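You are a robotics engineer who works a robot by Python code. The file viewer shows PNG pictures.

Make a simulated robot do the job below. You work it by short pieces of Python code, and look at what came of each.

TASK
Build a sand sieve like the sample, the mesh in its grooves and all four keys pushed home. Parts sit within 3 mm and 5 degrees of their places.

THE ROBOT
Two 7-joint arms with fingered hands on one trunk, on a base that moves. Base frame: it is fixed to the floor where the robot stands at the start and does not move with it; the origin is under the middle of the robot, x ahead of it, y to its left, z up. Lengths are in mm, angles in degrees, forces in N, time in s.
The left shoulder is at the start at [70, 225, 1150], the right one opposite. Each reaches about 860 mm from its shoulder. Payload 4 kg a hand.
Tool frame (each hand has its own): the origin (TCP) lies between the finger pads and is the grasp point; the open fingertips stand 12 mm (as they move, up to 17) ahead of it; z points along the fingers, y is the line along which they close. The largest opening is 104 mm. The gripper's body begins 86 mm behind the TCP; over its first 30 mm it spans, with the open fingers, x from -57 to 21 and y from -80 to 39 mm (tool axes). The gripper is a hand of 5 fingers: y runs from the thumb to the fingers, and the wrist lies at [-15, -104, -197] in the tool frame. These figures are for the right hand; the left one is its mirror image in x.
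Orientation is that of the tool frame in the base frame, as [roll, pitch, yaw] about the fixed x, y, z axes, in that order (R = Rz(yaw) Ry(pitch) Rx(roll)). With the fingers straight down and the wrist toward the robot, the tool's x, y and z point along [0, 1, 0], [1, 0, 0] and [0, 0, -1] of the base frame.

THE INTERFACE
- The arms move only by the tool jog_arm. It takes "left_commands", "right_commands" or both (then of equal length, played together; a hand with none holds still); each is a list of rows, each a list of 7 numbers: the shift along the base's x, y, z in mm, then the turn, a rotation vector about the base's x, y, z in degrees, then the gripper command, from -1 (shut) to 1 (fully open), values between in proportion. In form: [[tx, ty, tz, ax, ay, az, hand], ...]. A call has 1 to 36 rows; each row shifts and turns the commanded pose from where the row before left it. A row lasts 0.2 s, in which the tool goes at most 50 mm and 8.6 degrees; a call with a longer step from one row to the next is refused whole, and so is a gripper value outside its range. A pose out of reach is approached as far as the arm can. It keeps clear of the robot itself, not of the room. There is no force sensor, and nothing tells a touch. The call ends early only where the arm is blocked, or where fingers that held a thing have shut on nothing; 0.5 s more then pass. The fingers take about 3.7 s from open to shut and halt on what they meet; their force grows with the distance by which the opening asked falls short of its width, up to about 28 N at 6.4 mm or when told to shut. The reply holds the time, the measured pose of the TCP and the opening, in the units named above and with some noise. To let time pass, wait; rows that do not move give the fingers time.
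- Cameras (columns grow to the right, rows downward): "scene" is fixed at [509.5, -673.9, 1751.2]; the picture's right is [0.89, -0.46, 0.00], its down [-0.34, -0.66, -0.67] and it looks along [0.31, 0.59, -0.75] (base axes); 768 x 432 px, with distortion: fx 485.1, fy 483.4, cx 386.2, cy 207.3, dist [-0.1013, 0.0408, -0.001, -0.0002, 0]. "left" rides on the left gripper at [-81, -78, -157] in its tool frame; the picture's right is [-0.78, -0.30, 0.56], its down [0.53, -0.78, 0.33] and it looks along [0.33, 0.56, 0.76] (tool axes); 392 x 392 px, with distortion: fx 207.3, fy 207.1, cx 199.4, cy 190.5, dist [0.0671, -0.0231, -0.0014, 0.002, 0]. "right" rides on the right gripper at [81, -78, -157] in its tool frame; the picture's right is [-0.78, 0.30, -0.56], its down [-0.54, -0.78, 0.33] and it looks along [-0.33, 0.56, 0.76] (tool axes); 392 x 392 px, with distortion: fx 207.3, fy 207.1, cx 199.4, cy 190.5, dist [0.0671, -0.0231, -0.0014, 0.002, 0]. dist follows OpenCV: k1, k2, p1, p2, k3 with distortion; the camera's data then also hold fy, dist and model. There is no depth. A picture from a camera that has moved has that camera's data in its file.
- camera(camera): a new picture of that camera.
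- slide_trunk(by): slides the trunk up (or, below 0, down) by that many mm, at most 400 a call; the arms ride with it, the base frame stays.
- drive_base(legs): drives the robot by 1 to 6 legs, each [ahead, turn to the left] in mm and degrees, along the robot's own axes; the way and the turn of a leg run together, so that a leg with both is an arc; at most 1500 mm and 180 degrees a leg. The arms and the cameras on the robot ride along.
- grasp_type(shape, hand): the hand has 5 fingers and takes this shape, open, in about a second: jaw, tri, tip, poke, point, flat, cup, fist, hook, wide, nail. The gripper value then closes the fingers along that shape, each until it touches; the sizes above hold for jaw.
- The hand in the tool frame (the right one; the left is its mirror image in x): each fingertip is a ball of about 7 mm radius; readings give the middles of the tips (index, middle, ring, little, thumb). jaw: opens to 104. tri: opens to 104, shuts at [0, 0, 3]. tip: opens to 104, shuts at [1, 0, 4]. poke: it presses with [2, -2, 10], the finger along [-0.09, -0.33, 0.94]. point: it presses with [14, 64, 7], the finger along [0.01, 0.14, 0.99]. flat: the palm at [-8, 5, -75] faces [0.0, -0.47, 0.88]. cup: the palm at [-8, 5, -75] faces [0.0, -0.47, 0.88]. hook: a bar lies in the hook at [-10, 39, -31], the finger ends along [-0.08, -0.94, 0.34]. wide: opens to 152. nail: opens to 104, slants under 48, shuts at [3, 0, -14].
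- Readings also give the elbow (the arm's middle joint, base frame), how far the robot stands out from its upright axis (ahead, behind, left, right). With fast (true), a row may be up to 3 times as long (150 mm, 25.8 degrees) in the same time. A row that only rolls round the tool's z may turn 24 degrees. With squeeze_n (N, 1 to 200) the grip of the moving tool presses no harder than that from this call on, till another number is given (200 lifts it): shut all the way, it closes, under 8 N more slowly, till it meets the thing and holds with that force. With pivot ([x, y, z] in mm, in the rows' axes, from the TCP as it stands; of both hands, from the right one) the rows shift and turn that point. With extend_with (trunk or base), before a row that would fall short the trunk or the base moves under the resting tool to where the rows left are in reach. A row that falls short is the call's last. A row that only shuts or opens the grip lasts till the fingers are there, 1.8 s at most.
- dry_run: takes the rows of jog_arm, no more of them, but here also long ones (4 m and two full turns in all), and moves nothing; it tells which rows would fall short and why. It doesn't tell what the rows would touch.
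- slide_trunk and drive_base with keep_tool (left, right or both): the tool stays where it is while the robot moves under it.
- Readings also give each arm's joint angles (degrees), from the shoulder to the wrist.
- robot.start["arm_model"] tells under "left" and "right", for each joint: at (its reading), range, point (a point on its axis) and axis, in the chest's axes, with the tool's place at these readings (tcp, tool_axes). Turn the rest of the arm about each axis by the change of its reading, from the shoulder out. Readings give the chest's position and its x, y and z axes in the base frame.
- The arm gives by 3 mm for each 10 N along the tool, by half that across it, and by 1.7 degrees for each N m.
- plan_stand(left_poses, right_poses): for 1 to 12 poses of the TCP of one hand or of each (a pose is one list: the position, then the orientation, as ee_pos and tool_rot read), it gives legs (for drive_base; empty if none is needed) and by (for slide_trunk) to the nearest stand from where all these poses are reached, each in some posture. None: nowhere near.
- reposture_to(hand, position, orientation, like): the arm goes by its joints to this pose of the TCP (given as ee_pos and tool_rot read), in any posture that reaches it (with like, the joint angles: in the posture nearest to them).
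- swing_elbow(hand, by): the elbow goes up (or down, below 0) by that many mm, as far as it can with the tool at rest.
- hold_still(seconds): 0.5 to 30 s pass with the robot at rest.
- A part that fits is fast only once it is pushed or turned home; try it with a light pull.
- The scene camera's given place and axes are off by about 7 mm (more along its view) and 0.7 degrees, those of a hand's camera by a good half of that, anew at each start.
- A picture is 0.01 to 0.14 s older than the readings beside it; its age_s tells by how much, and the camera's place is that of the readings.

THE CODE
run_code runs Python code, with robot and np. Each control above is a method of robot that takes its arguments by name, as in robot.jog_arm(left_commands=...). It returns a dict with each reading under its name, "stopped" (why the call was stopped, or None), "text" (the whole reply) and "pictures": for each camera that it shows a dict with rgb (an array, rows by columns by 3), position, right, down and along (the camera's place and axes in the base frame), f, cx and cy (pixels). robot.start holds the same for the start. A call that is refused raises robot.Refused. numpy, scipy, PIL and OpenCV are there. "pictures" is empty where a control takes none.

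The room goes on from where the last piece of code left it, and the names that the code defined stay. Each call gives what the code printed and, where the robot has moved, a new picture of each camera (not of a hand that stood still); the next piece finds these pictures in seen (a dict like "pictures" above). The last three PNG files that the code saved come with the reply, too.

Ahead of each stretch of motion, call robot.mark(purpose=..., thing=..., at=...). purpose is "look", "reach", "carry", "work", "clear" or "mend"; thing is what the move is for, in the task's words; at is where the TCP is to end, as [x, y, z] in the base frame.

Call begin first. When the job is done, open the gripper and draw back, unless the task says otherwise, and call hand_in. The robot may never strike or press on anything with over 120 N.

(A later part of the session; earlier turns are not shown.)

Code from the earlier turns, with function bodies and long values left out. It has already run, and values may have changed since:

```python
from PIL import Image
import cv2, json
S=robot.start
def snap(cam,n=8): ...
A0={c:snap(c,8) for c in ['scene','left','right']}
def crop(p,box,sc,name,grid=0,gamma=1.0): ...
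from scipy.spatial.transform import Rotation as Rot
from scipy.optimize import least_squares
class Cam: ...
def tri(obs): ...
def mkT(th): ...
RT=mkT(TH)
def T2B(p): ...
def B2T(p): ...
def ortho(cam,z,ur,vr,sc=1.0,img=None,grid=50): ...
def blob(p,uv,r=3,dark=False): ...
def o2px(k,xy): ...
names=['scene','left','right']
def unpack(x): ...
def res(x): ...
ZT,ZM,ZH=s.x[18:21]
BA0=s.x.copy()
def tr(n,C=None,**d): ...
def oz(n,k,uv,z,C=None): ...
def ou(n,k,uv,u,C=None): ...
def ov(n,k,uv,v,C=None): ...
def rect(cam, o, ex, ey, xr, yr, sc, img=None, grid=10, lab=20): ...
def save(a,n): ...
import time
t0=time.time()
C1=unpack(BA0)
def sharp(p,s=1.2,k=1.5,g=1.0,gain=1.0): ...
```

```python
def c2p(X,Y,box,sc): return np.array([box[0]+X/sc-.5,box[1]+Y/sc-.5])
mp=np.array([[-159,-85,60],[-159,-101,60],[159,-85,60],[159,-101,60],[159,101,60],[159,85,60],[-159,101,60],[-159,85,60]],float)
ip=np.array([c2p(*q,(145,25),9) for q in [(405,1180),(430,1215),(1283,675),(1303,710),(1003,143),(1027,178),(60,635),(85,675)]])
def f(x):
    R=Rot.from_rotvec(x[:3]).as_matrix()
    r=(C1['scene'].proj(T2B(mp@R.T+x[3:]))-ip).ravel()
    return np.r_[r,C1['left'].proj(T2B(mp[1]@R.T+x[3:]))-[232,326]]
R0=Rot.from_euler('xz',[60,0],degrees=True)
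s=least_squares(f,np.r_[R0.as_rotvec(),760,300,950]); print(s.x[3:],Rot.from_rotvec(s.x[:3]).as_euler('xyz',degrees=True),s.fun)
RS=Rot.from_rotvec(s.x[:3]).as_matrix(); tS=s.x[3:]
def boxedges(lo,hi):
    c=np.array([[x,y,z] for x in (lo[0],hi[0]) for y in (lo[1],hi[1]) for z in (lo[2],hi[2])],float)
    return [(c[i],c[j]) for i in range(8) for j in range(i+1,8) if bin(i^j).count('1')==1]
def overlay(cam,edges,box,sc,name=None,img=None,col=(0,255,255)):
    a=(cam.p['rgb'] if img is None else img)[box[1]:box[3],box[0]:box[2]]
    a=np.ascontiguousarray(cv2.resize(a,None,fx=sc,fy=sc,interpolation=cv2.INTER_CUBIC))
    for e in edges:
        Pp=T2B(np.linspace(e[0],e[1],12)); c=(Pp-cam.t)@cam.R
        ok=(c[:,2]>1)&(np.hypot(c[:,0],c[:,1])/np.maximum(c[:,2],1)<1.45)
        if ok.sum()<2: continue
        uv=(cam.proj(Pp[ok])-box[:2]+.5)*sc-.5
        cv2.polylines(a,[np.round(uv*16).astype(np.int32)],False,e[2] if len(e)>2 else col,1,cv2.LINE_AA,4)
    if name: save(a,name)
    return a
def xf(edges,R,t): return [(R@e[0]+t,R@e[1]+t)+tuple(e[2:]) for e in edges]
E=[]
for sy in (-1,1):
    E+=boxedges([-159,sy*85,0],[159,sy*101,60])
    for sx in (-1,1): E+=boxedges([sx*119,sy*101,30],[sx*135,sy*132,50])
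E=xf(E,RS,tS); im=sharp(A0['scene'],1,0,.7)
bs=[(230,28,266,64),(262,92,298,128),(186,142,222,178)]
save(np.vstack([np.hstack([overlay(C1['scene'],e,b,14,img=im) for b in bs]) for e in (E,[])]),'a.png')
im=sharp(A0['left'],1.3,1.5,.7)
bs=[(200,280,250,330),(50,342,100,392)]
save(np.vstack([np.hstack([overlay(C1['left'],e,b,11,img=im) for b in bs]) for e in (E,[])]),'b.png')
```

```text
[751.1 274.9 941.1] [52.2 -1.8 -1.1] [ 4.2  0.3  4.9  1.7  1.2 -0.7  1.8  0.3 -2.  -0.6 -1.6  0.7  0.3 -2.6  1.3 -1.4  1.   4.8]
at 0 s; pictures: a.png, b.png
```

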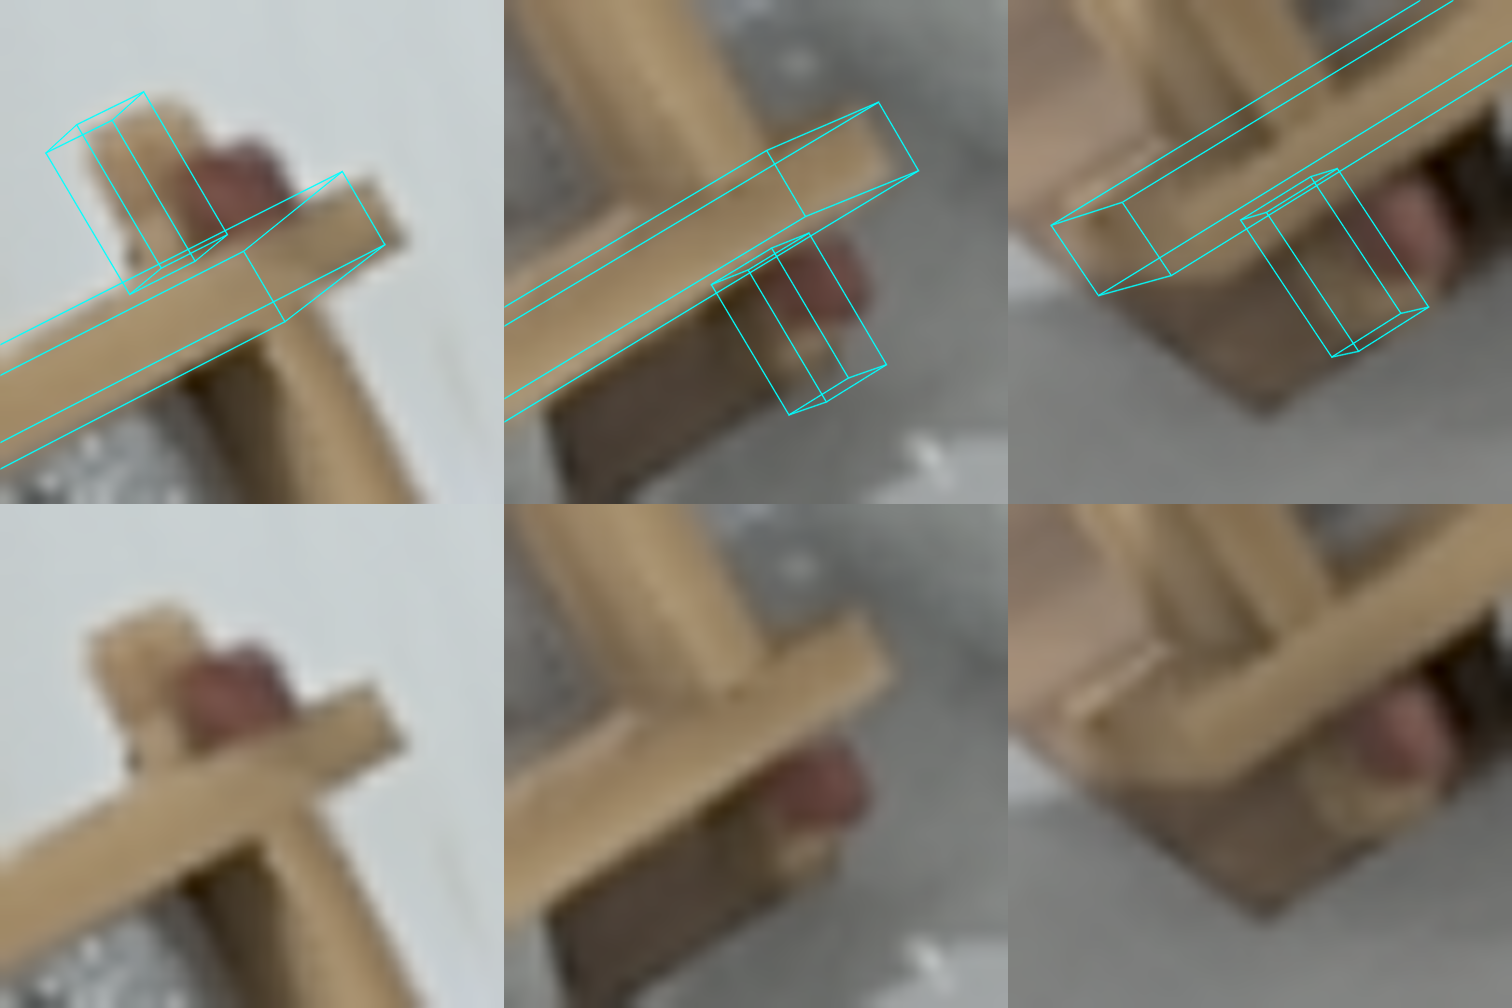

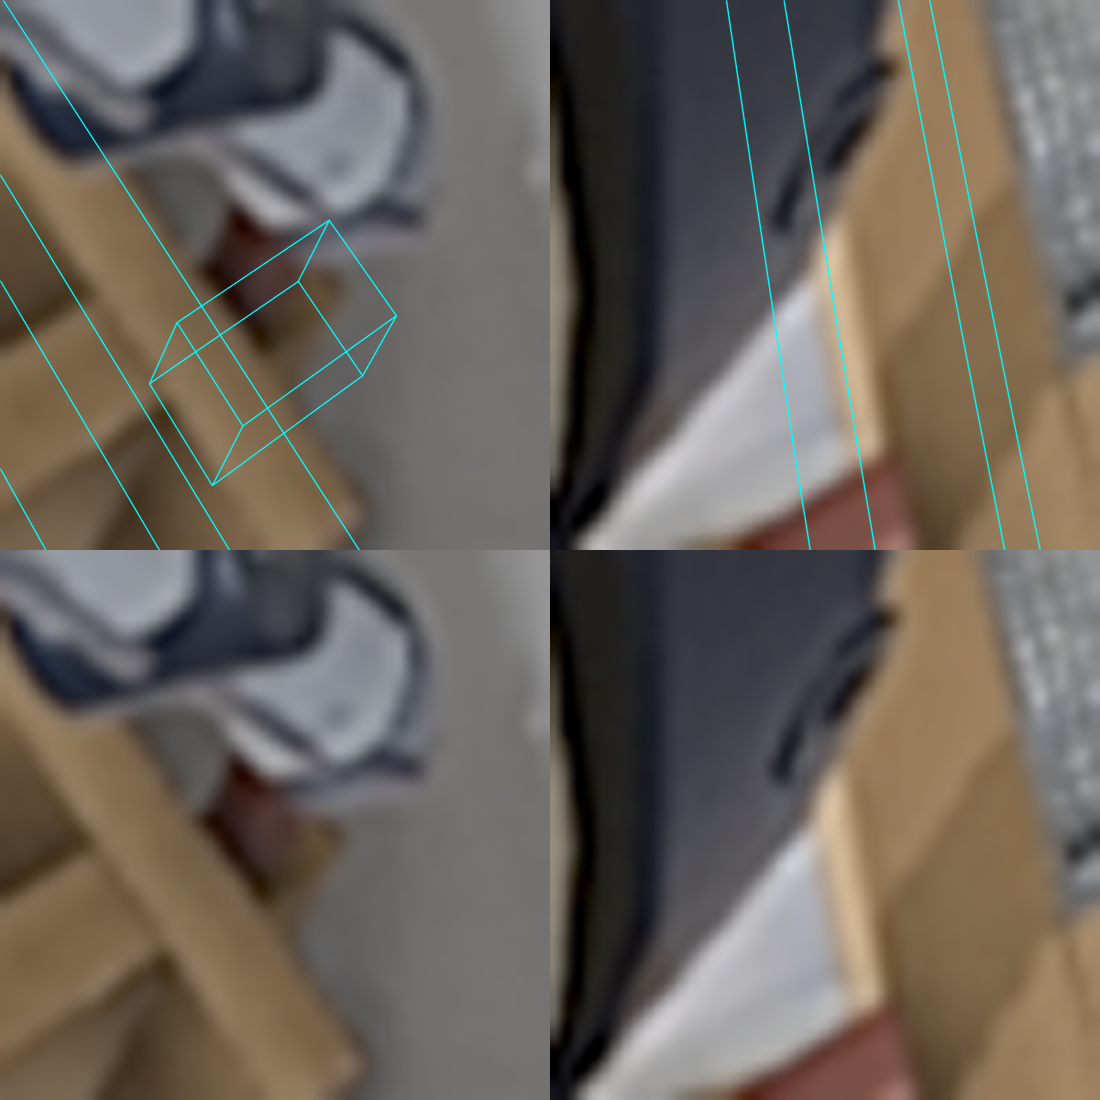

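```python
AM=S['arm_model']
def fk(side,q):
    m=AM[side]; R=np.eye(3); t=np.zeros(3); pts_=[]
    for i in range(7):
        p=np.array(m['point'][i]); a=np.array(m['axis'][i]); a/=np.linalg.norm(a)
        pts_.append(R@p+t)
        Ri=Rot.from_rotvec(a*np.radians(q[i]-m['at'][i])).as_matrix()
        t=R@(p-Ri@p)+t; R=R@Ri
    return R@np.array(m['tcp'])+t, R@np.array(m['tool_axes']).T, np.array(pts_)
RD=np.array([[0,1,0],[1,0,0],[0,0,-1.]]).T
def Rz(d): return Rot.from_euler('z',d,degrees=True).as_matrix()
def ik(side,p,R,q0,w=0.02):
    rg=np.array(AM[side]['range']); mid=rg.mean(1); half=(rg[:,1]-rg[:,0])/2
    def f(q):
        pp,RR,_=fk(side,q)
        return np.r_[pp-p,np.degrees(Rot.from_matrix(RR@R.T).as_rotvec())*4,((q-mid)/half)**6*1.0,(q-q0)*w*.1]
    s=least_squares(f,np.clip(q0,rg[:,0]+.01,rg[:,1]-.01),bounds=(rg[:,0],rg[:,1]),max_nfev=40)
    return s.x,np.linalg.norm(s.fun[:6])
def simpath(side,stand,way,q0,n=6,verbose=True):
    # stand: u,v,heading(table),chest z ; way: list of (u,v,z,yaw)
    Rb=Rz(stand[2]); tb=np.array([stand[0],stand[1],stand[3]]); q=np.array(q0,float); worst=0
    p0,R0,_=fk(side,q); cur=np.r_[Rb@p0+tb,stand[2]]
    for wp in way:
        wp=np.array(wp,float); em=0
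        nn=max(3,int(abs(wp[3]-cur[3])/20)+1)
        for a in np.linspace(0,1,nn+1)[1:]:
            c=cur+(wp-cur)*a
            q,e=ik(side,Rb.T@(c[:3]-tb),Rb.T@Rz(c[3])@RD,q); em=max(em,e)
        cur=wp; worst=max(worst,em)
        if verbose: print(side,wp,'err %.1f'%em,q,'elbow',Rb@fk(side,q)[2][3]+tb)
    return worst
for st in [(230,-300,0,1280),(200,-200,-20,1280)]:
    print(st)
    simpath('right',st,[(642,-546,875,90),(608,-127,875,90),(642,-488,875,90),(608,-381,875,90),(692,-426,885,90),(718,-127,895,90),(530,-426,885,90),(500,-381,895,-90),(500,-127,895,-90)],AM['right']['at'])
    simpath('left',st,[(758,-289,875,0),(701,-254,875,0),(926,-123,870,0),(700,-100,980,-90),(466,-254,875,-180),(515,-254,875,-180),(583,-426,885,-90),(500,-127,895,90)],AM['left']['at'])
crop(sharp(A0['scene'],1,0,.7),(0,200,560,432),2.5,'a.png')
crop(sharp(A0['right'],1,1,.8),(0,0,392,392),3,'b.png')
print(B2T(C1['right'].onz((275,335),0)),B2T(C1['right'].onz((272,297),0)),B2T(C1['right'].onz((335,350),0)))
```

```text
(230, -300, 0, 1280)
right [ 642. -546.  875.   90.] err 73.6 [  96.6   55.9 -147.   115.4 -139.4    6.3 -172. ] elbow [ 494.3 -792.3 1285.9]
right [ 608. -127.  875.   90.] err 20.1 [  92.6   -8.6 -132.4   89.3 -102.8   10.9 -159.1] elbow [ 624.2 -461.3 1281.3]
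right [ 642. -488.  875.   90.] err 50.6 [  98.6   46.7 -147.   115.6 -130.9    6.3 -172. ] elbow [ 533.7 -757.9 1298.5]
right [ 608. -381.  875.   90.] err 34.8 [ 100.2   29.  -147.   114.4 -115.8    2.5 -172. ] elbow [ 592.1 -675.3 1315.5]
right [ 692. -426.  885.   90.] err 45.7 [ 101.4   32.9 -147.   108.3 -118.9    1.7 -172. ] elbow [ 580.4 -695.3 1319.8]
right [ 718. -127.  895.   90.] err 9.6 [  98.6  -16.9 -147.    67.7 -164.   -19.2  -86.3] elbow [ 611.5 -418.9 1310.2]
right [ 530. -426.  885.   90.] err 0.1 [  98.2   45.8 -147.   128.4 -130.2   11.1 -170.8] elbow [ 537.4 -754.2 1297.6]
right [ 500. -381.  895.  -90.] err 22.0 [  85.5   -0.2 -124.9  118.4  -92.    93.6   31.1] elbow [ 627.8 -507.7 1242.7]
right [ 500. -127.  895.  -90.] err 39.8 [  60.   -23.  -100.3   78.1 -108.   115.    16.1] elbow [ 554.5 -378.  1129.2]
left [ 758. -289.  875.    0.] err 0.0 [ 55.5  20.4 -85.   96.5  20.6 -78.6  80.8] elbow [ 561.6   21.1 1102.6]
left [ 701. -254.  875.    0.] err 0.0 [ 58.3  28.4 -93.8 110.6  19.7 -81.4  90.5] elbow [ 554.1   64.7 1121.6]
left [ 926. -123.  870.    0.] err 0.0 [ 60.7  26.7 -76.   63.8  39.1 -50.8  48.4] elbow [ 566.8   55.9 1135.7]
left [ 700. -100.  980.  -90.] err 0.0 [ 56.1  56.8 -63.4 101.7 101.6 -67.8 -55.2] elbow [ 467.   191.4 1178.4]
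left [ 466. -254.  875. -180.] err 0.0 [  63.4   22.8 -101.8  111.7   96.2  -79.3  -92.6] elbow [ 576.8   34.7 1136.8]
left [ 515. -254.  875. -180.] err 0.0 [  67.2   21.7 -102.   103.5  101.4  -80.6 -100.5] elbow [ 587.6   28.7 1154.7]
left [ 583. -426.  885.  -90.] err 0.0 [ 46.6  13.4 -79.3 101.9  54.2 -60.1  -9.4] elbow [ 539.   -17.5 1059.3]
left [ 500. -127.  895.   90.] err 0.0 [ -23.1  -18.9  -25.3  130.1  -68.4 -111.7   80.6] elbow [ 195.2 -190.   988.3]
(200, -200, -20, 1280)
right [ 642. -546.  875.   90.] err 94.8 [  89.    27.6 -147.    65.  -164.   -50.9 -138.9] elbow [ 418.7 -671.7 1258.2]
right [ 608. -127.  875.   90.] err 41.9 [  98.5  -23.  -143.4   78.6 -164.   -16.1  -98.4] elbow [ 516.7 -405.8 1308.7]
right [ 642. -488.  875.   90.] err 63.1 [  93.1   24.5 -147.    77.  -164.   -38.3 -136.6] elbow [ 432.  -659.  1279.8]
right [ 608. -381.  875.   90.] err 55.0 [  98.4   15.1 -147.    93.1 -164.   -21.5 -128.9] elbow [ 463.8 -616.  1310.5]
right [ 692. -426.  885.   90.] err 47.2 [  94.3   12.8 -147.    70.1 -164.   -40.2 -126.8] elbow [ 472.1 -605.2 1287.9]
right [ 718. -127.  895.   90.] err 28.8 [  93.3  -23.  -145.5   55.8 -164.   -32.6  -99.3] elbow [ 518.  -406.9 1280.7]
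right [ 530. -426.  885.   90.] err 55.3 [  98.1   30.9 -147.   110.4 -164.    -9.  -141.8] elbow [ 404.6 -684.5 1304.1]
right [ 500. -381.  895.  -90.] err 16.9 [  88.7    0.7 -125.8  113.4 -102.4   94.8    6.9] elbow [ 502.8 -536.6 1261.1]
right [ 500. -127.  895.  -90.] err 40.7 [  60.8  -23.  -104.5   85.1 -115.4  115.     2.3] elbow [ 479.6 -385.1 1131.5]
left [ 758. -289.  875.    0.] err 0.0 [ 52.5  27.7 -78.3  96.4  19.7 -85.2  88.8] elbow [ 616.1   33.  1100.2]
left [ 701. -254.  875.    0.] err 0.0 [ 64.1  33.9 -98.9 110.3  24.8 -86.2 107.2] elbow [ 639.6   57.8 1153.1]
left [ 926. -123.  870.    0.] err 0.0 [ 58.5  43.4 -77.   74.8  35.7 -55.5  66.3] elbow [ 620.3  112.9 1151.9]
left [ 700. -100.  980.  -90.] err 0.0 [ 48.8  74.1 -61.6 113.   99.9 -53.8 -42.2] elbow [ 531.1  251.6 1216.8]
left [ 466. -254.  875. -180.] err 0.0 [ 59.   28.4 -94.1 109.7  94.8 -75.  -83. ] elbow [ 631.1   31.  1124.8]
left [ 515. -254.  875. -180.] err 0.0 [ 62.9  29.3 -94.6 102.7 100.4 -76.5 -91.3] elbow [ 640.    32.6 1143.2]
left [ 583. -426.  885.  -90.] err 0.0 [ 46.4  18.5 -73.2  98.8  48.2 -58.8   2.2] elbow [ 592.9  -11.5 1064.2]
left [ 500. -127.  895.   90.] err 16.4 [ -23.9  -23.   -21.9  128.5  -70.  -115.    95.1] elbow [ 197.5 -104.1  997.5]
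[   44.4 -1847.8     0. ] [  287.  -1871.4     0. ] [ -128. -2600.     0.]
at 0 s; pictures: a.png, b.png
```

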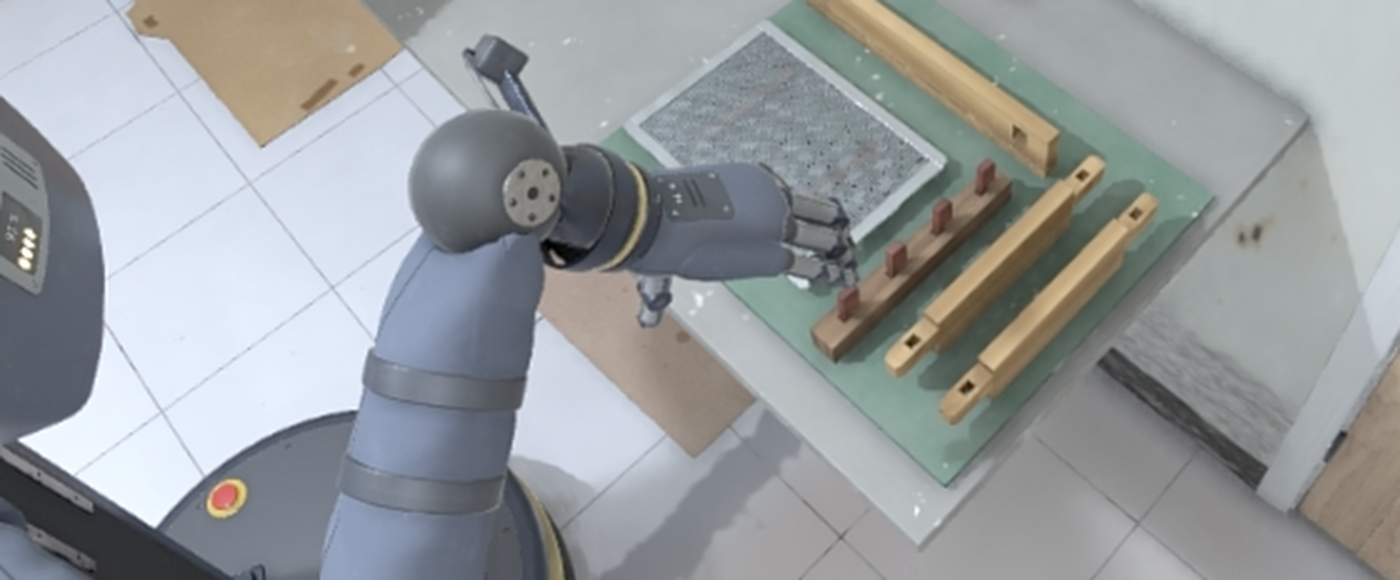

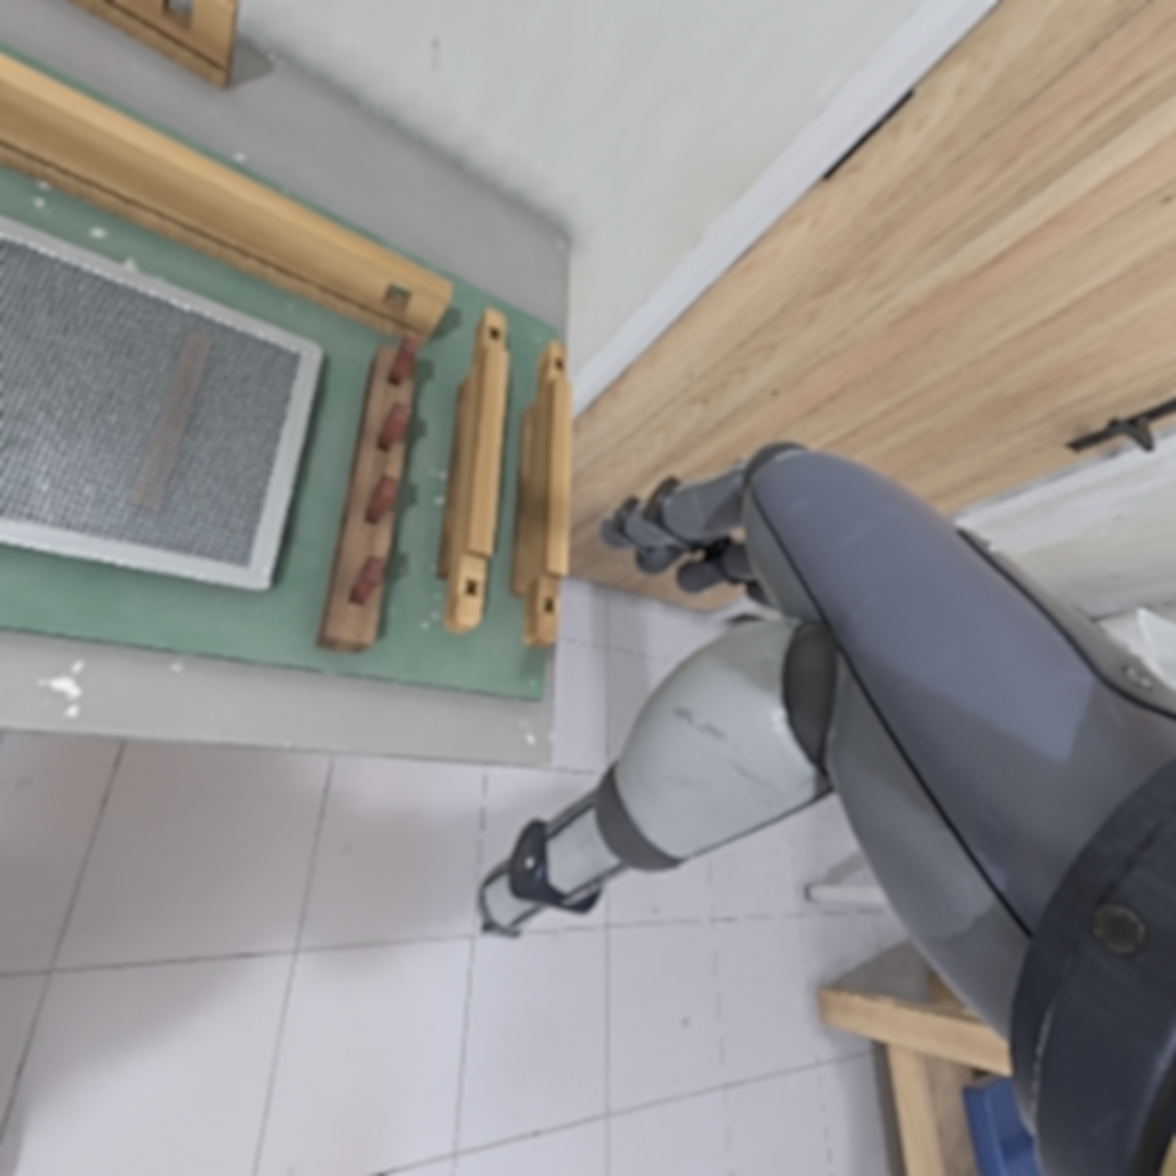

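```python
def rodr(a,th):
    K=np.array([[0,-a[2],a[1]],[a[2],0,-a[0]],[-a[1],a[0],0]]); return np.eye(3)+np.sin(th)*K+(1-np.cos(th))*K@K
_AM={s_:dict(p=np.array(AM[s_]['point']),a=np.array(AM[s_]['axis'])/np.linalg.norm(AM[s_]['axis'],axis=1)[:,None],at=np.array(AM[s_]['at']),tcp=np.array(AM[s_]['tcp']),ax=np.array(AM[s_]['tool_axes']).T) for s_ in AM}
def fk(side,q):
    m=_AM[side]; R=np.eye(3); t=np.zeros(3); pts_=[]; d=np.radians(q-m['at'])
    for i in range(7):
        p=m['p'][i]; pts_.append(R@p+t); Ri=rodr(m['a'][i],d[i]); t=R@(p-Ri@p)+t; R=R@Ri
    return R@m['tcp']+t, R@m['ax'], np.array(pts_)
qr=np.array([78.2,54.9,-51.2,108.1,64.4,-94,43])
print(fk('right',qr)[:2])
for st in [(230,-250,0,1280),(180,-150,-20,1280),(180,-150,-20,1380),(180,-80,-30,1300)]:
    print(st)
    simpath('right',st,[(642,-546,875,90),(608,-127,875,90),(608,-381,875,90),(718,-127,895,90),(583,-426,885,-90),(500,-381,895,90),(530,-426,885,-90),(500,-127,895,90),(500,-127,895,270),(500,-381,895,270)],qr)
    simpath('left',st,[(758,-289,875,0),(926,-123,870,0),(700,-100,980,-90),(466,-254,875,-180),(515,-254,875,-180),(583,-426,885,-90),(718,-127,895,-90)],AM['left']['at'])
```

```text
(array([ 557.9, -272.5,  -71.8]), array([[-0.,  1., -0.],
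       [ 1.,  0.,  0.],
       [ 0., -0., -1.]]))
(230, -250, 0, 1280)
right [ 642. -546.  875.   90.] err 0.0 [ 33.8  67.4 -56.6  98.3 105.4 -60.  -77.4] elbow [ 388.1 -773.2 1167.9]
right [ 608. -127.  875.   90.] err 0.0 [ 51.8  13.9 -83.7  96.8  59.8 -54.2 -11.6] elbow [ 556.7 -534.9 1080.8]
right [ 608. -381.  875.   90.] err 0.0 [ 40.2  54.  -68.9 113.6  81.1 -52.7 -43.4] elbow [ 440.3 -731.1 1125.3]
right [ 718. -127.  895.   90.] err 0.0 [ 63.3   8.9 -85.1  75.3  82.3 -50.7 -30.7] elbow [ 594.6 -506.5 1133.7]
right [ 583. -426.  885.  -90.] err 25.8 [  60.5   34.5  -96.   116.7   55.9 -115.   172. ] elbow [ 545.4 -645.3 1138.8]
right [ 500. -381.  895.   90.] err 0.0 [ 38.2  65.1 -78.  134.3  66.1 -45.6 -27.2] elbow [ 399.9 -766.1 1159.5]
right [ 530. -426.  885.  -90.] err 9.6 [ -17.4  -18.7  -21.8  125.3  -65.5 -111.8   80.5] elbow [ 225.  -362.4  978.4]
right [ 500. -127.  895.   90.] err 0.0 [ 29.1  11.6 -71.7 115.6  38.4 -74.2  -7.5] elbow [ 464.4 -523.   997.4]
right [ 500. -127.  895.  270.] err 7.8 [  64.6  -23.  -105.7   80.3   79.7 -115.  -160. ] elbow [ 565.2 -328.4 1148.4]
right [ 500. -381.  895.  270.] err 0.0 [  86.2    8.1 -128.   125.3   82.6  -93.3 -149.1] elbow [ 627.2 -506.1 1245.9]
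left [ 758. -289.  875.    0.] err 0.0 [ 58.7  12.2 -88.9  90.3  22.3 -79.4  84.5] elbow [ 579.1   25.1 1110.6]
left [ 926. -123.  870.    0.] err 0.0 [ 60.2  20.6 -74.8  61.9  35.2 -53.9  51.4] elbow [ 576.5   72.9 1127.9]
left [ 700. -100.  980.  -90.] err 0.0 [ 58.   51.1 -66.  103.3  97.1 -65.9 -47.6] elbow [ 491.9  220.4 1169.9]
left [ 466. -254.  875. -180.] err 0.0 [  63.2   13.9 -101.4  105.5   97.4  -78.9  -90.2] elbow [ 588.3   35.5 1130.4]
left [ 515. -254.  875. -180.] err 0.0 [  66.8   13.2 -101.4   97.4  102.5  -80.4  -98.2] elbow [ 597.7   31.3 1148.3]
left [ 583. -426.  885.  -90.] err 0.0 [ 50.1   5.3 -83.2  94.3  54.2 -57.7  -6.1] elbow [ 555.   -14.2 1070.2]
left [ 718. -127.  895.  -90.] err 0.0 [ 48.2  41.5 -63.3  92.3  88.9 -63.3 -53.5] elbow [ 498.9  180.3 1114.4]
(180, -150, -20, 1280)
right [ 642. -546.  875.   90.] err 0.0 [ 62.1  32.1 -73.   51.8 108.1 -80.4 -99.3] elbow [ 357.4 -623.4 1149.8]
right [ 608. -127.  875.   90.] err 0.0 [ 58.4   2.5 -86.6  78.   82.9 -55.8 -42.6] elbow [ 435.8 -476.8 1108.1]
right [ 608. -381.  875.   90.] err 0.0 [ 55.3  31.3 -73.5  82.   96.4 -67.9 -71. ] elbow [ 344.1 -614.2 1118.5]
right [ 718. -127.  895.   90.] err 0.0 [ 67.3 -13.8 -86.9  40.5 103.3 -60.1 -66.8] elbow [ 476.2 -393.  1159.2]
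right [ 583. -426.  885.  -90.] err 0.0 [  79.8   17.4 -113.6   98.1   60.9  -99.7  157.8] elbow [ 435.7 -569.1 1215.4]
right [ 500. -381.  895.   90.] err 0.0 [ 50.4  47.5 -74.7 108.5  92.4 -62.9 -60.4] elbow [ 265.  -665.3 1133. ]
right [ 530. -426.  885.  -90.] err 0.0 [   1.9  -15.2  -21.6  109.1  -54.1 -108.2   70.9] elbow [ 227.8 -307.1  964.4]
right [ 500. -127.  895.   90.] err 0.0 [ 44.2  10.6 -78.6 104.7  62.3 -67.2 -26.8] elbow [ 372.1 -503.8 1048. ]
right [ 500. -127.  895.  270.] err 21.2 [  69.2  -23.  -109.9   86.6   73.2 -112.7 -172. ] elbow [ 476.8 -341.8 1168.5]
right [ 500. -381.  895.  270.] err 7.9 [ 108.4  -11.5 -147.   115.2   87.6  -64.9 -172. ] elbow [ 486.1 -419.4 1365.9]
left [ 758. -289.  875.    0.] err 0.1 [ 53.5  18.6 -75.7  84.8  18.9 -83.8  85.1] elbow [ 596.1   30.4 1094.6]
left [ 926. -123.  870.    0.] err 0.0 [ 54.   32.  -63.   64.9  29.4 -59.5  58. ] elbow [ 602.1  106.  1117.5]
left [ 700. -100.  980.  -90.] err 0.0 [ 49.5  63.5 -58.3 108.4  92.9 -58.7 -35.8] elbow [ 543.5  263.3 1182.8]
left [ 466. -254.  875. -180.] err 0.0 [ 61.7  20.3 -94.   99.1  98.8 -75.8 -85.8] elbow [ 616.7   32.7 1129.3]
left [ 515. -254.  875. -180.] err 0.0 [ 65.   20.8 -94.6  91.7 103.7 -77.7 -93.9] elbow [ 624.5   32.7 1145.6]
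left [ 583. -426.  885.  -90.] err 0.0 [ 52.5  11.  -76.7  86.4  52.7 -54.9   0.5] elbow [ 584.3  -11.3 1084.2]
left [ 718. -127.  895.  -90.] err 0.0 [ 36.3  50.6 -49.2  96.7  82.8 -59.4 -42.3] elbow [ 539.5  219.8 1109.8]
(180, -150, -20, 1380)
right [ 642. -546.  875.   90.] err 0.0 [  56.    17.5  -64.6   22.8  100.2  -79.9 -117.4] elbow [ 394.6 -554.6 1208.1]
right [ 608. -127.  875.   90.] err 0.0 [ 47.5  -2.1 -84.7  61.7  80.3 -51.9 -57.5] elbow [ 408.5 -438.8 1159. ]
right [ 608. -381.  875.   90.] err 0.0 [ 45.9  24.  -70.2  66.3  91.9 -65.  -83.6] elbow [ 341.4 -573.  1169.8]
right [ 718. -127.  895.   90.] err 9.8 [ 58.6 -23.  -89.9  16.8 109.5 -55.3 -86.1] elbow [ 456.5 -333.3 1226. ]
right [ 583. -426.  885.  -90.] err 0.0 [ 10.6  -8.1 -26.3  84.1 -39.8 -99.9  91.3] elbow [ 260.2 -360.1 1063.4]
right [ 500. -381.  895.   90.] err 0.0 [ 33.8  39.8 -65.2  95.2  83.6 -63.4 -71.9] elbow [ 246.4 -623.7 1164.6]
right [ 530. -426.  885.  -90.] err 0.0 [  0.4  -7.9 -24.2  95.2 -44.6 -99.   87.3] elbow [ 206.2 -341.9 1054.5]
right [ 500. -127.  895.   90.] err 0.0 [ 34.6   9.6 -79.3  91.4  58.3 -59.3 -39.8] elbow [ 334.6 -483.7 1111.6]
right [ 500. -127.  895.  270.] err 35.6 [  60.5  -23.  -120.9   78.3   64.9 -101.6 -172. ] elbow [ 456.5 -336.1 1225.1]
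right [ 500. -381.  895.  270.] err 11.5 [  87.1   -6.2 -147.   101.6   73.9  -73.  -172. ] elbow [ 490.6 -452.8 1347. ]
left [ 758. -289.  875.    0.] err 0.0 [ 41.   12.  -68.2  69.4   5.5 -71.5  81.3] elbow [ 546.7    9.9 1138.7]
left [ 926. -123.  870.    0.] err 0.0 [ 47.5  21.9 -57.8  44.9  21.8 -45.3  55. ] elbow [ 582.5   57.2 1176.9]
left [ 700. -100.  980.  -90.] err 0.0 [ 38.   57.9 -58.   99.8  87.8 -51.2 -44.1] elbow [ 532.9  248.8 1237.2]
left [ 466. -254.  875. -180.] err 0.0 [ 49.5  16.7 -92.6  84.6  90.  -74.5 -96.4] elbow [ 578.    25.4 1170.6]
left [ 515. -254.  875. -180.] err 0.0 [  53.2   16.3  -93.    76.8   95.4  -76.  -104.1] elbow [ 589.6   18.3 1186.3]
left [ 583. -426.  885.  -90.] err 0.0 [ 43.9   7.1 -77.2  71.8  50.8 -44.2  -9.7] elbow [ 548.   -21.7 1145.7]
left [ 718. -127.  895.  -90.] err 0.0 [ 28.3  42.4 -47.1  83.3  79.8 -53.9 -54.6] elbow [ 519.1  191.1 1163.2]
(180, -80, -30, 1300)
right [ 642. -546.  875.   90.] err 20.0 [  68.8    5.9  -69.5    7.2  100.9  -87.8 -124.7] elbow [ 389.2 -478.1 1187.3]
right [ 608. -127.  875.   90.] err 0.0 [ 57.1  -1.8 -86.1  68.9  88.7 -60.1 -58.8] elbow [ 383.  -422.2 1122.3]
right [ 608. -381.  875.   90.] err 0.0 [ 59.7  19.  -76.8  60.7 101.6 -74.1 -88.3] elbow [ 323.3 -525.6 1143.5]
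right [ 718. -127.  895.   90.] err 8.0 [ 66.6 -23.  -89.9  24.7 110.5 -64.3 -83.7] elbow [ 436.9 -318.  1182.6]
right [ 583. -426.  885.  -90.] err 0.0 [  75.6   14.1 -110.5   87.3   52.4  -95.1  142.7] elbow [ 367.6 -520.  1212.7]
right [ 500. -381.  895.   90.] err 0.0 [ 54.7  38.5 -76.9  92.1  98.7 -69.7 -76.9] elbow [ 226.3 -586.1 1147.5]
right [ 530. -426.  885.  -90.] err 0.1 [   9.1  -10.7  -23.4   99.5  -44.3 -103.1   70.6] elbow [ 222.4 -284.8  984.3]
right [ 500. -127.  895.   90.] err 0.0 [ 46.5  11.  -80.7  99.   71.4 -66.5 -41.6] elbow [ 313.7 -467.6 1076.7]
right [ 500. -127.  895.  270.] err 35.0 [  75.6  -23.  -118.8   93.3   73.1 -103.1 -172. ] elbow [ 447.4 -326.7 1216.8]
right [ 500. -381.  895.  270.] err 33.4 [ 102.4   -7.6 -147.   112.6   71.9  -70.  -172. ] elbow [ 433.8 -423.2 1353.6]
left [ 758. -289.  875.    0.] err 0.0 [ 51.   19.1 -72.2  79.6  16.5 -84.5  89. ] elbow [ 615.4   32.5 1104.7]
left [ 926. -123.  870.    0.] err 0.0 [ 46.   34.6 -52.8  66.9  22.3 -63.   62.3] elbow [ 622.2  125.6 1113.8]
left [ 700. -100.  980.  -90.] err 0.0 [ 40.9  67.5 -53.9 112.4  85.6 -52.6 -25.9] elbow [ 590.1  287.8 1200.9]
left [ 466. -254.  875. -180.] err 0.0 [ 57.8  20.4 -89.9  92.9  96.3 -73.7 -83.5] elbow [ 632.8   29.3 1131.6]
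left [ 515. -254.  875. -180.] err 0.0 [ 61.   21.5 -90.5  86.2 101.4 -75.5 -91.5] elbow [ 642.3   31.3 1147.7]
left [ 583. -426.  885.  -90.] err 0.0 [ 51.5  11.1 -74.4  79.3  49.3 -52.    4.2] elbow [ 600.2  -11.5 1100.7]
left [ 718. -127.  895.  -90.] err 0.0 [ 24.9  50.6 -38.6  99.3  74.4 -57.5 -35.1] elbow [ 568.8  240.6 1108. ]
at 0 s; pictures: none, as the robot has not moved
```

```python
def arcs(legs,x=0,y=0,h=0):
    for d,a in legs:
        ar=np.radians(a); c=d*np.sinc(ar/2/np.pi); x+=c*np.cos(np.radians(h)+ar/2); y+=c*np.sin(np.radians(h)+ar/2); h+=a
    return np.array([x,y,h])
tg=np.r_[T2B([215,-190,0])[:2],8.3]
s=least_squares(lambda z:arcs([[z[0],z[1]],[z[0],z[2]]])-tg,[150,-40,50]); legs=[[float(s.x[0]),float(s.x[1])],[float(s.x[0]),float(s.x[2])]]; print(legs)
end=Rz(tg[2])@np.array(S['right_ee_pos'])+[tg[0],tg[1],0]
robot.mark(purpose='reach',thing='end rail of the sieve',at=end.tolist())
r=robot.drive_base(legs=legs); print(r['text']); LAST=r
```

```text
[[148.36336665712392, -46.462978489613995], [148.36336665712392, 54.762978489614]]
time_s: 5.2
left_ee_pos: [804.8, 237.5, 1076.3]
left_tool_rot: [-179.9, 0.0, 98.2]
left_width: 103.9
left_shape: jaw
left_fingertips: [[-6.9, 58.1, 3.1], [10.5, 59.5, 3.7], [27.8, 60.4, -0.1], [42.6, 57.4, -19.0], [0.1, -59.0, 2.1]]
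left_joint angles: [59.3, 29.1, -16.6, 104.0, 36.5, -115.2, 23.4]
left_elbow: [542.3, 319.6, 1017.4]
right_ee_pos: [858.9, -294.7, 1077.2]
right_tool_rot: [-180.0, -0.1, 98.2]
right_width: 103.8
right_shape: jaw
right_fingertips: [[5.9, 58.4, 2.9], [-10.9, 59.6, 2.8], [-27.9, 59.1, 0.2], [-43.2, 57.0, -19.0], [0.4, -58.8, 1.1]]
right_joint angles: [78.3, 54.9, -51.3, 108.0, -115.6, 94.0, -137.1]
right_elbow: [604.5, -548.7, 1120.6]
trunk travel left (down, up): [-645.0, 295.0]
robot x, y, heading: [267.1, -107.6, 8.0]
stands out: [655.0, 270.0, 455.0, 565.0]
chest position: [268.3, -104.2, 1150.3]
chest axes: [[0.9899, 0.1419, -0.0004], [-0.1419, 0.9899, -0.0002], [0.0004, 0.0002, 1.0]]
at 5 s; pictures: scene, right, left
```

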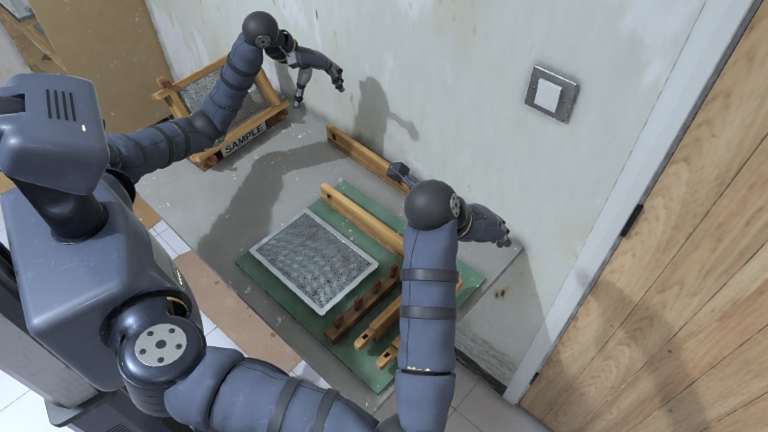

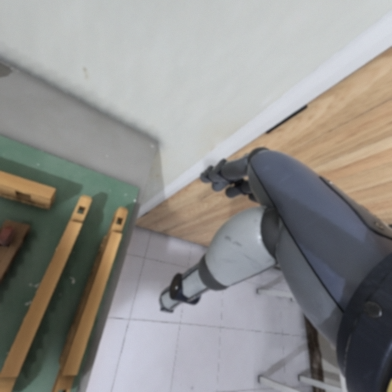

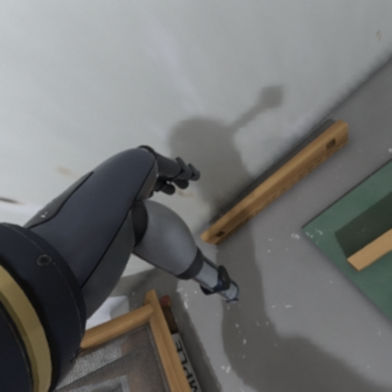

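```python
A1={c:snap(c,n) for c,n in [('scene',4),('left',16),('right',24)]}
CAL={k:BA0[6*i:6*i+6].copy() for i,k in enumerate(names)}
def mk(k,p): return Cam(p,CAL[k][:3],CAL[k][3:])
for k in ('left','right'): print(k,A1[k]['position'],B2T(A1[k]['position']),seen[k]['position'])
crop(sharp(A1['right'],1.3,1.5,.8),(0,150,160,392),5,'a.png',20)
crop(sharp(A1['left'],1.3,1.5,.7),(180,100,392,392),4,'b.png',20)
crop(sharp(A1['scene'],1,0,.7),(145,65,235,180),10,'c.png')
```

```text
left [ 738.7  145.1 1233.1] [ 743.2 -120.2 1233.1] [ 738.7  145.1 1233.1]
right [ 771.4 -227.1 1235.5] [ 644.7 -480.6 1235.5] [ 771.4 -227.1 1235.5]
at 5 s; pictures: a.png, b.png, c.png
```

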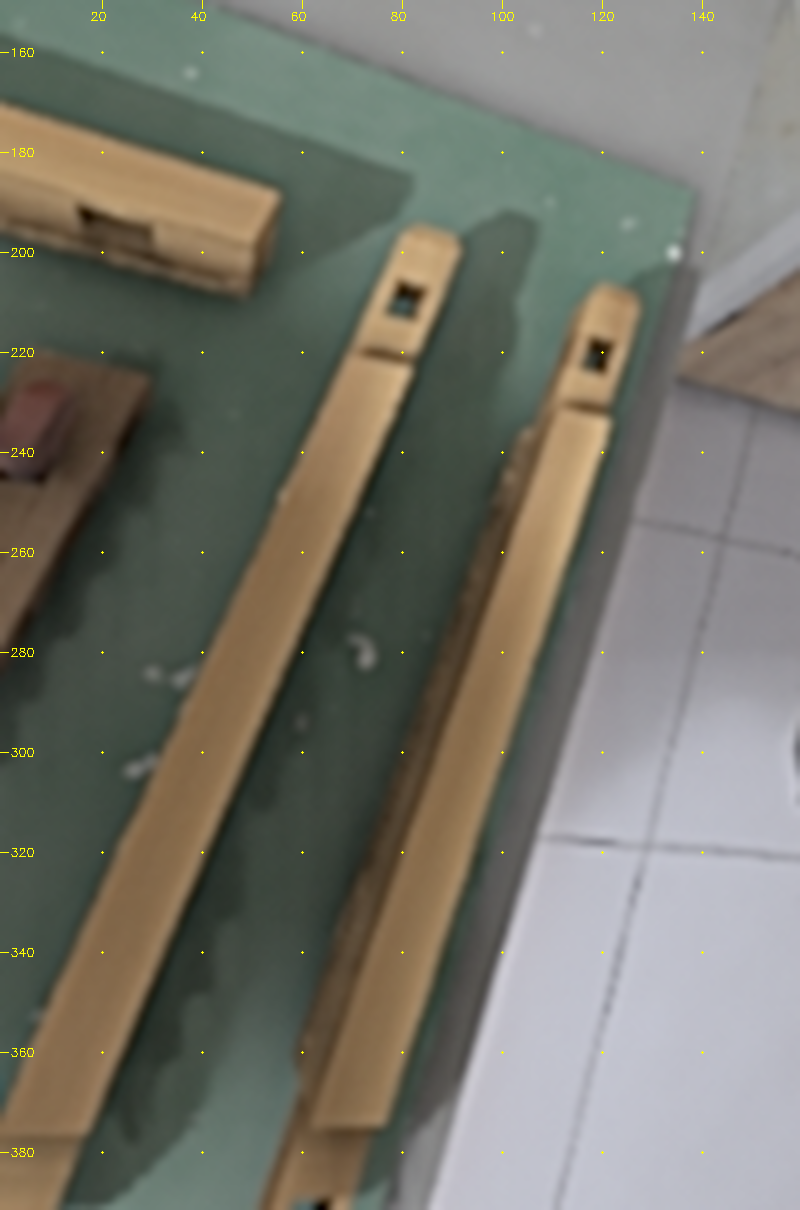

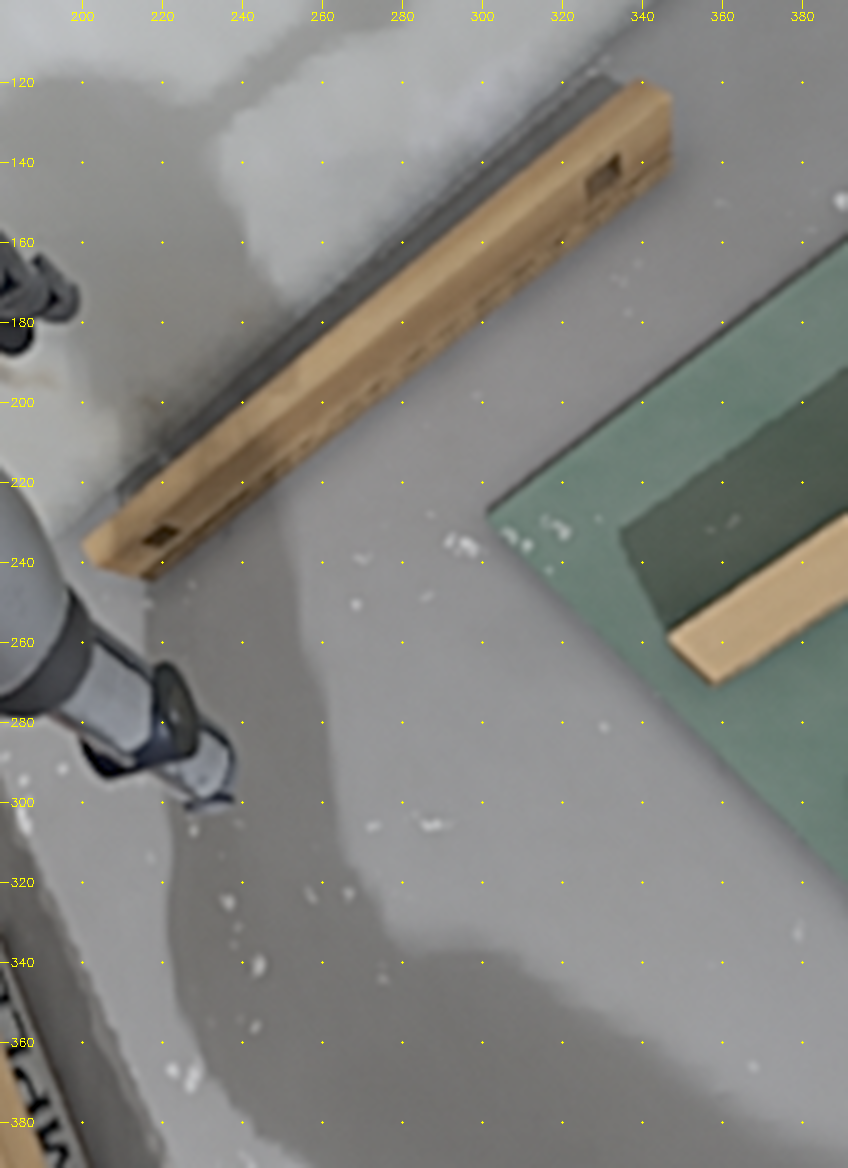

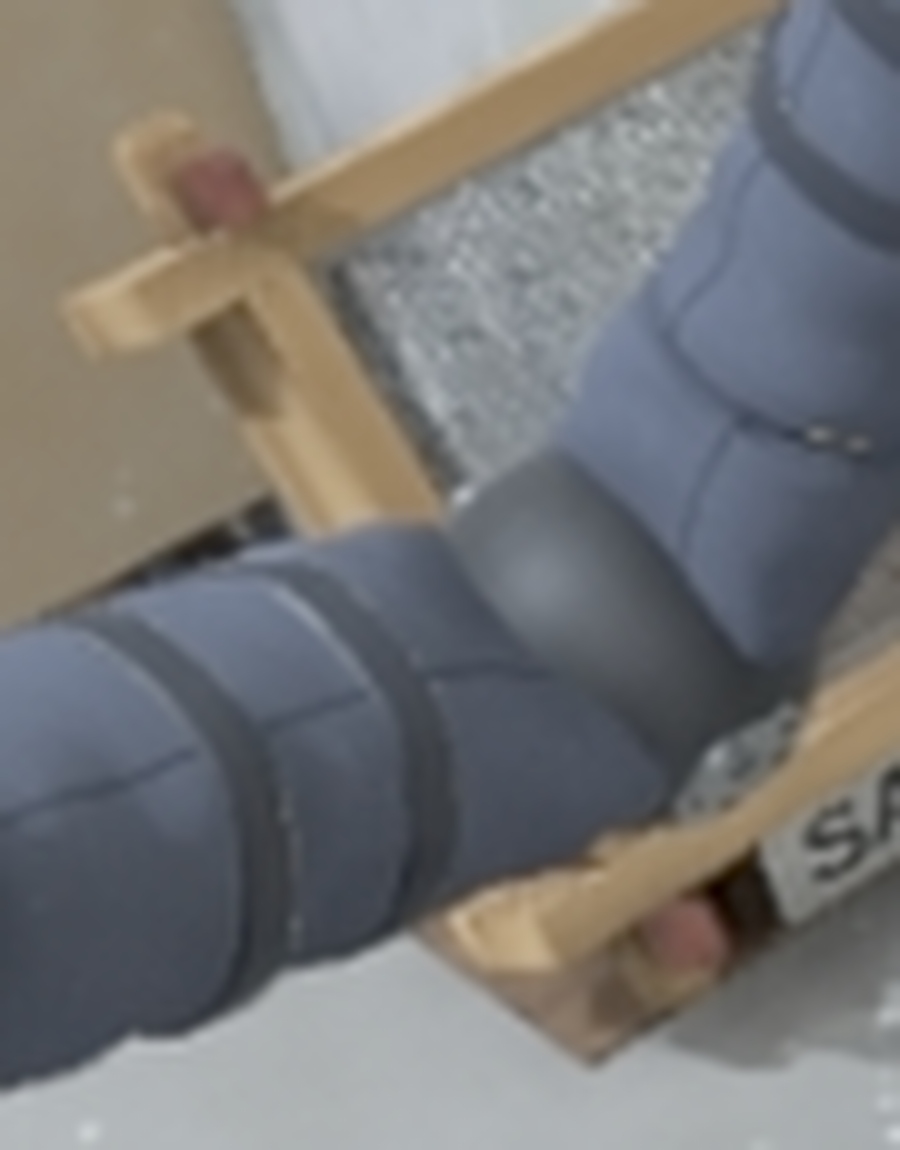

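```python
LOG=[S,r]
def Rtool(yaw,tilt=(0,0,0)):
    # table-frame tool orientation; tilt = rotvec (deg) in table axes applied after
    return Rot.from_rotvec(np.radians(tilt)).as_matrix()@Rz(yaw)@RD
def rpy(Rt): return Rot.from_matrix(RT@Rt).as_euler('xyz',degrees=True)
def pose(side,r=None):
    r=r or LAST
    return B2T(r[side+'_ee_pos']), RT.T@Rot.from_euler('xyz',r[side+'_tool_rot'],degrees=True).as_matrix()
def ikT(side,p,Rt,q0,r=None,dz=0):
    r=r or LAST; Rc=np.array(r['chest axes']).T; tc=np.array(r['chest position'])+[0,0,dz]
    return ik(side,Rc.T@(T2B(p)-tc),Rc.T@RT@Rt,np.array(q0,float))
def show(r,sides=('left','right')):
    print('t',r['time_s'],'stopped',r['stopped'])
    for s_ in sides:
        p,R=pose(s_,r); yaw=np.degrees(np.arctan2(R[1,1],R[0,1])); tl=np.degrees(Rot.from_matrix(R@(Rz(yaw)@RD).T).as_rotvec())
        print(s_,p,'yaw %.1f'%yaw,'tilt',tl,'w',r[s_+'_width'],'q',r[s_+'_joint angles'],'elb',B2T(r[s_+'_elbow'])); print('   tips',r[s_+'_fingertips'])
q,e=ikT('right',[642,-546,960],Rtool(90),[45,50,-65,80,105,-70,-85],dz=110); print(q,e)
robot.mark(purpose='reach',thing='end rail of the sieve',at=T2B([642,-546,960]).tolist())
r=robot.slide_trunk(by=110,keep_tool='both'); LAST=r; LOG.append(r); show(r)
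try:
    r=robot.reposture_to(hand='right',position=T2B([642,-546,960]).tolist(),orientation=rpy(Rtool(90)).tolist(),like=q.tolist()); LAST=r; LOG.append(r); show(r); print(r['text'][-400:])
except robot.Refused as ex: print('refused',ex)
```

```text
[ 58.9  55.6 -63.2  88.1 108.9 -80.1 -77. ] 0.006324211267452028
t 7.4 stopped None
left [ 837.   -56.9 1075.8] yaw -12.2 tilt [ 0.   0.1 -0. ] w 103.9 q [42.6, 31.1, -16.6, 108.2, 32.3, -102.5, 23.8] elb [ 569.3  134.2 1061.7]
   tips [[-6.9, 58.1, 3.1], [10.5, 59.5, 3.7], [27.8, 60.4, -0.1], [42.6, 57.4, -19.0], [0.1, -59.0, 2.1]]
right [ 702.8 -574.9 1077.8] yaw -12.2 tilt [ 0.1 -0.  -0. ] w 103.8 q [65.1, 58.9, -55.8, 112.3, -124.4, 80.8, -133.1] elb [ 343.8 -728.1 1190.5]
   tips [[5.9, 58.4, 2.9], [-10.9, 59.6, 2.8], [-27.9, 59.1, 0.2], [-43.2, 57.0, -19.0], [0.4, -58.8, 1.1]]
t 13.2 stopped None
left [ 837.1  -57.  1076.8] yaw -12.2 tilt [-0. -0. -0.] w 103.9 q [42.4, 31.2, -16.6, 108.2, 32.2, -102.3, 23.8] elb [ 569.5  132.6 1065.7]
   tips [[-6.9, 58.1, 3.1], [10.5, 59.5, 3.7], [27.8, 60.4, -0.1], [42.6, 57.4, -19.0], [0.1, -59.0, 2.1]]
right [ 640.7 -546.1  960.5] yaw 90.1 tilt [-0.2 -0.   0. ] w 103.9 q [56.9, 55.0, -60.2, 88.2, 107.4, -81.4, -76.5] elb [ 351.5 -716.8 1158.5]
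   tips [[5.9, 58.4, 2.9], [-10.9, 59.6, 2.8], [-27.9, 59.1, 0.2], [-43.2, 57.0, -19.0], [0.4, -58.8, 1.1]]
, 59.1, 0.2], [-43.2, 57.0, -19.0], [0.4, -58.8, 1.1]]
right_joint angles: [56.9, 55.0, -60.2, 88.2, 107.4, -81.4, -76.5]
right_elbow: [578.3, -550.3, 1158.5]
trunk travel left (down, up): [-755.0, 185.0]
robot x, y, heading: [267.0, -107.6, 7.9]
stands out: [655.0, 270.0, 467.0, 561.0]
chest position: [268.2, -105.2, 1261.0]
chest axes: [[0.99, 0.1412, 0.0], [-0.1412, 0.99, 0.0], [0.0, 0.0, 1.0]]
at 13 s; pictures: scene, right
```

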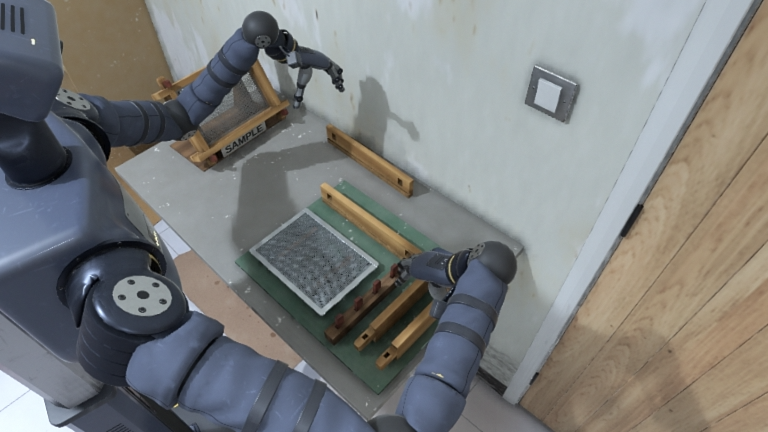

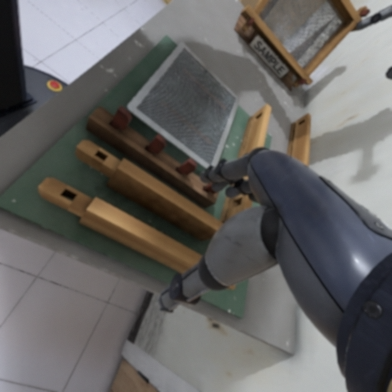

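```python
A2={c:snap(c,n) for c,n in [('scene',4),('right',32)]}
im=sharp(A2['right'],1.3,1.5,.65)
crop(im,(20,90,230,290),6,'a.png',20)
crop(im,(220,0,392,170),7,'b.png',20)
c=mk('right',A2['right'])
save(np.vstack([rect(c,[642,v,ZM],[1,0,0],[0,0,1],(-150,150),(-10,90),4,img=im) for v in (-430,-496,-554)]),'c.png')
```

```text
at 13 s; pictures: a.png, b.png, c.png
```

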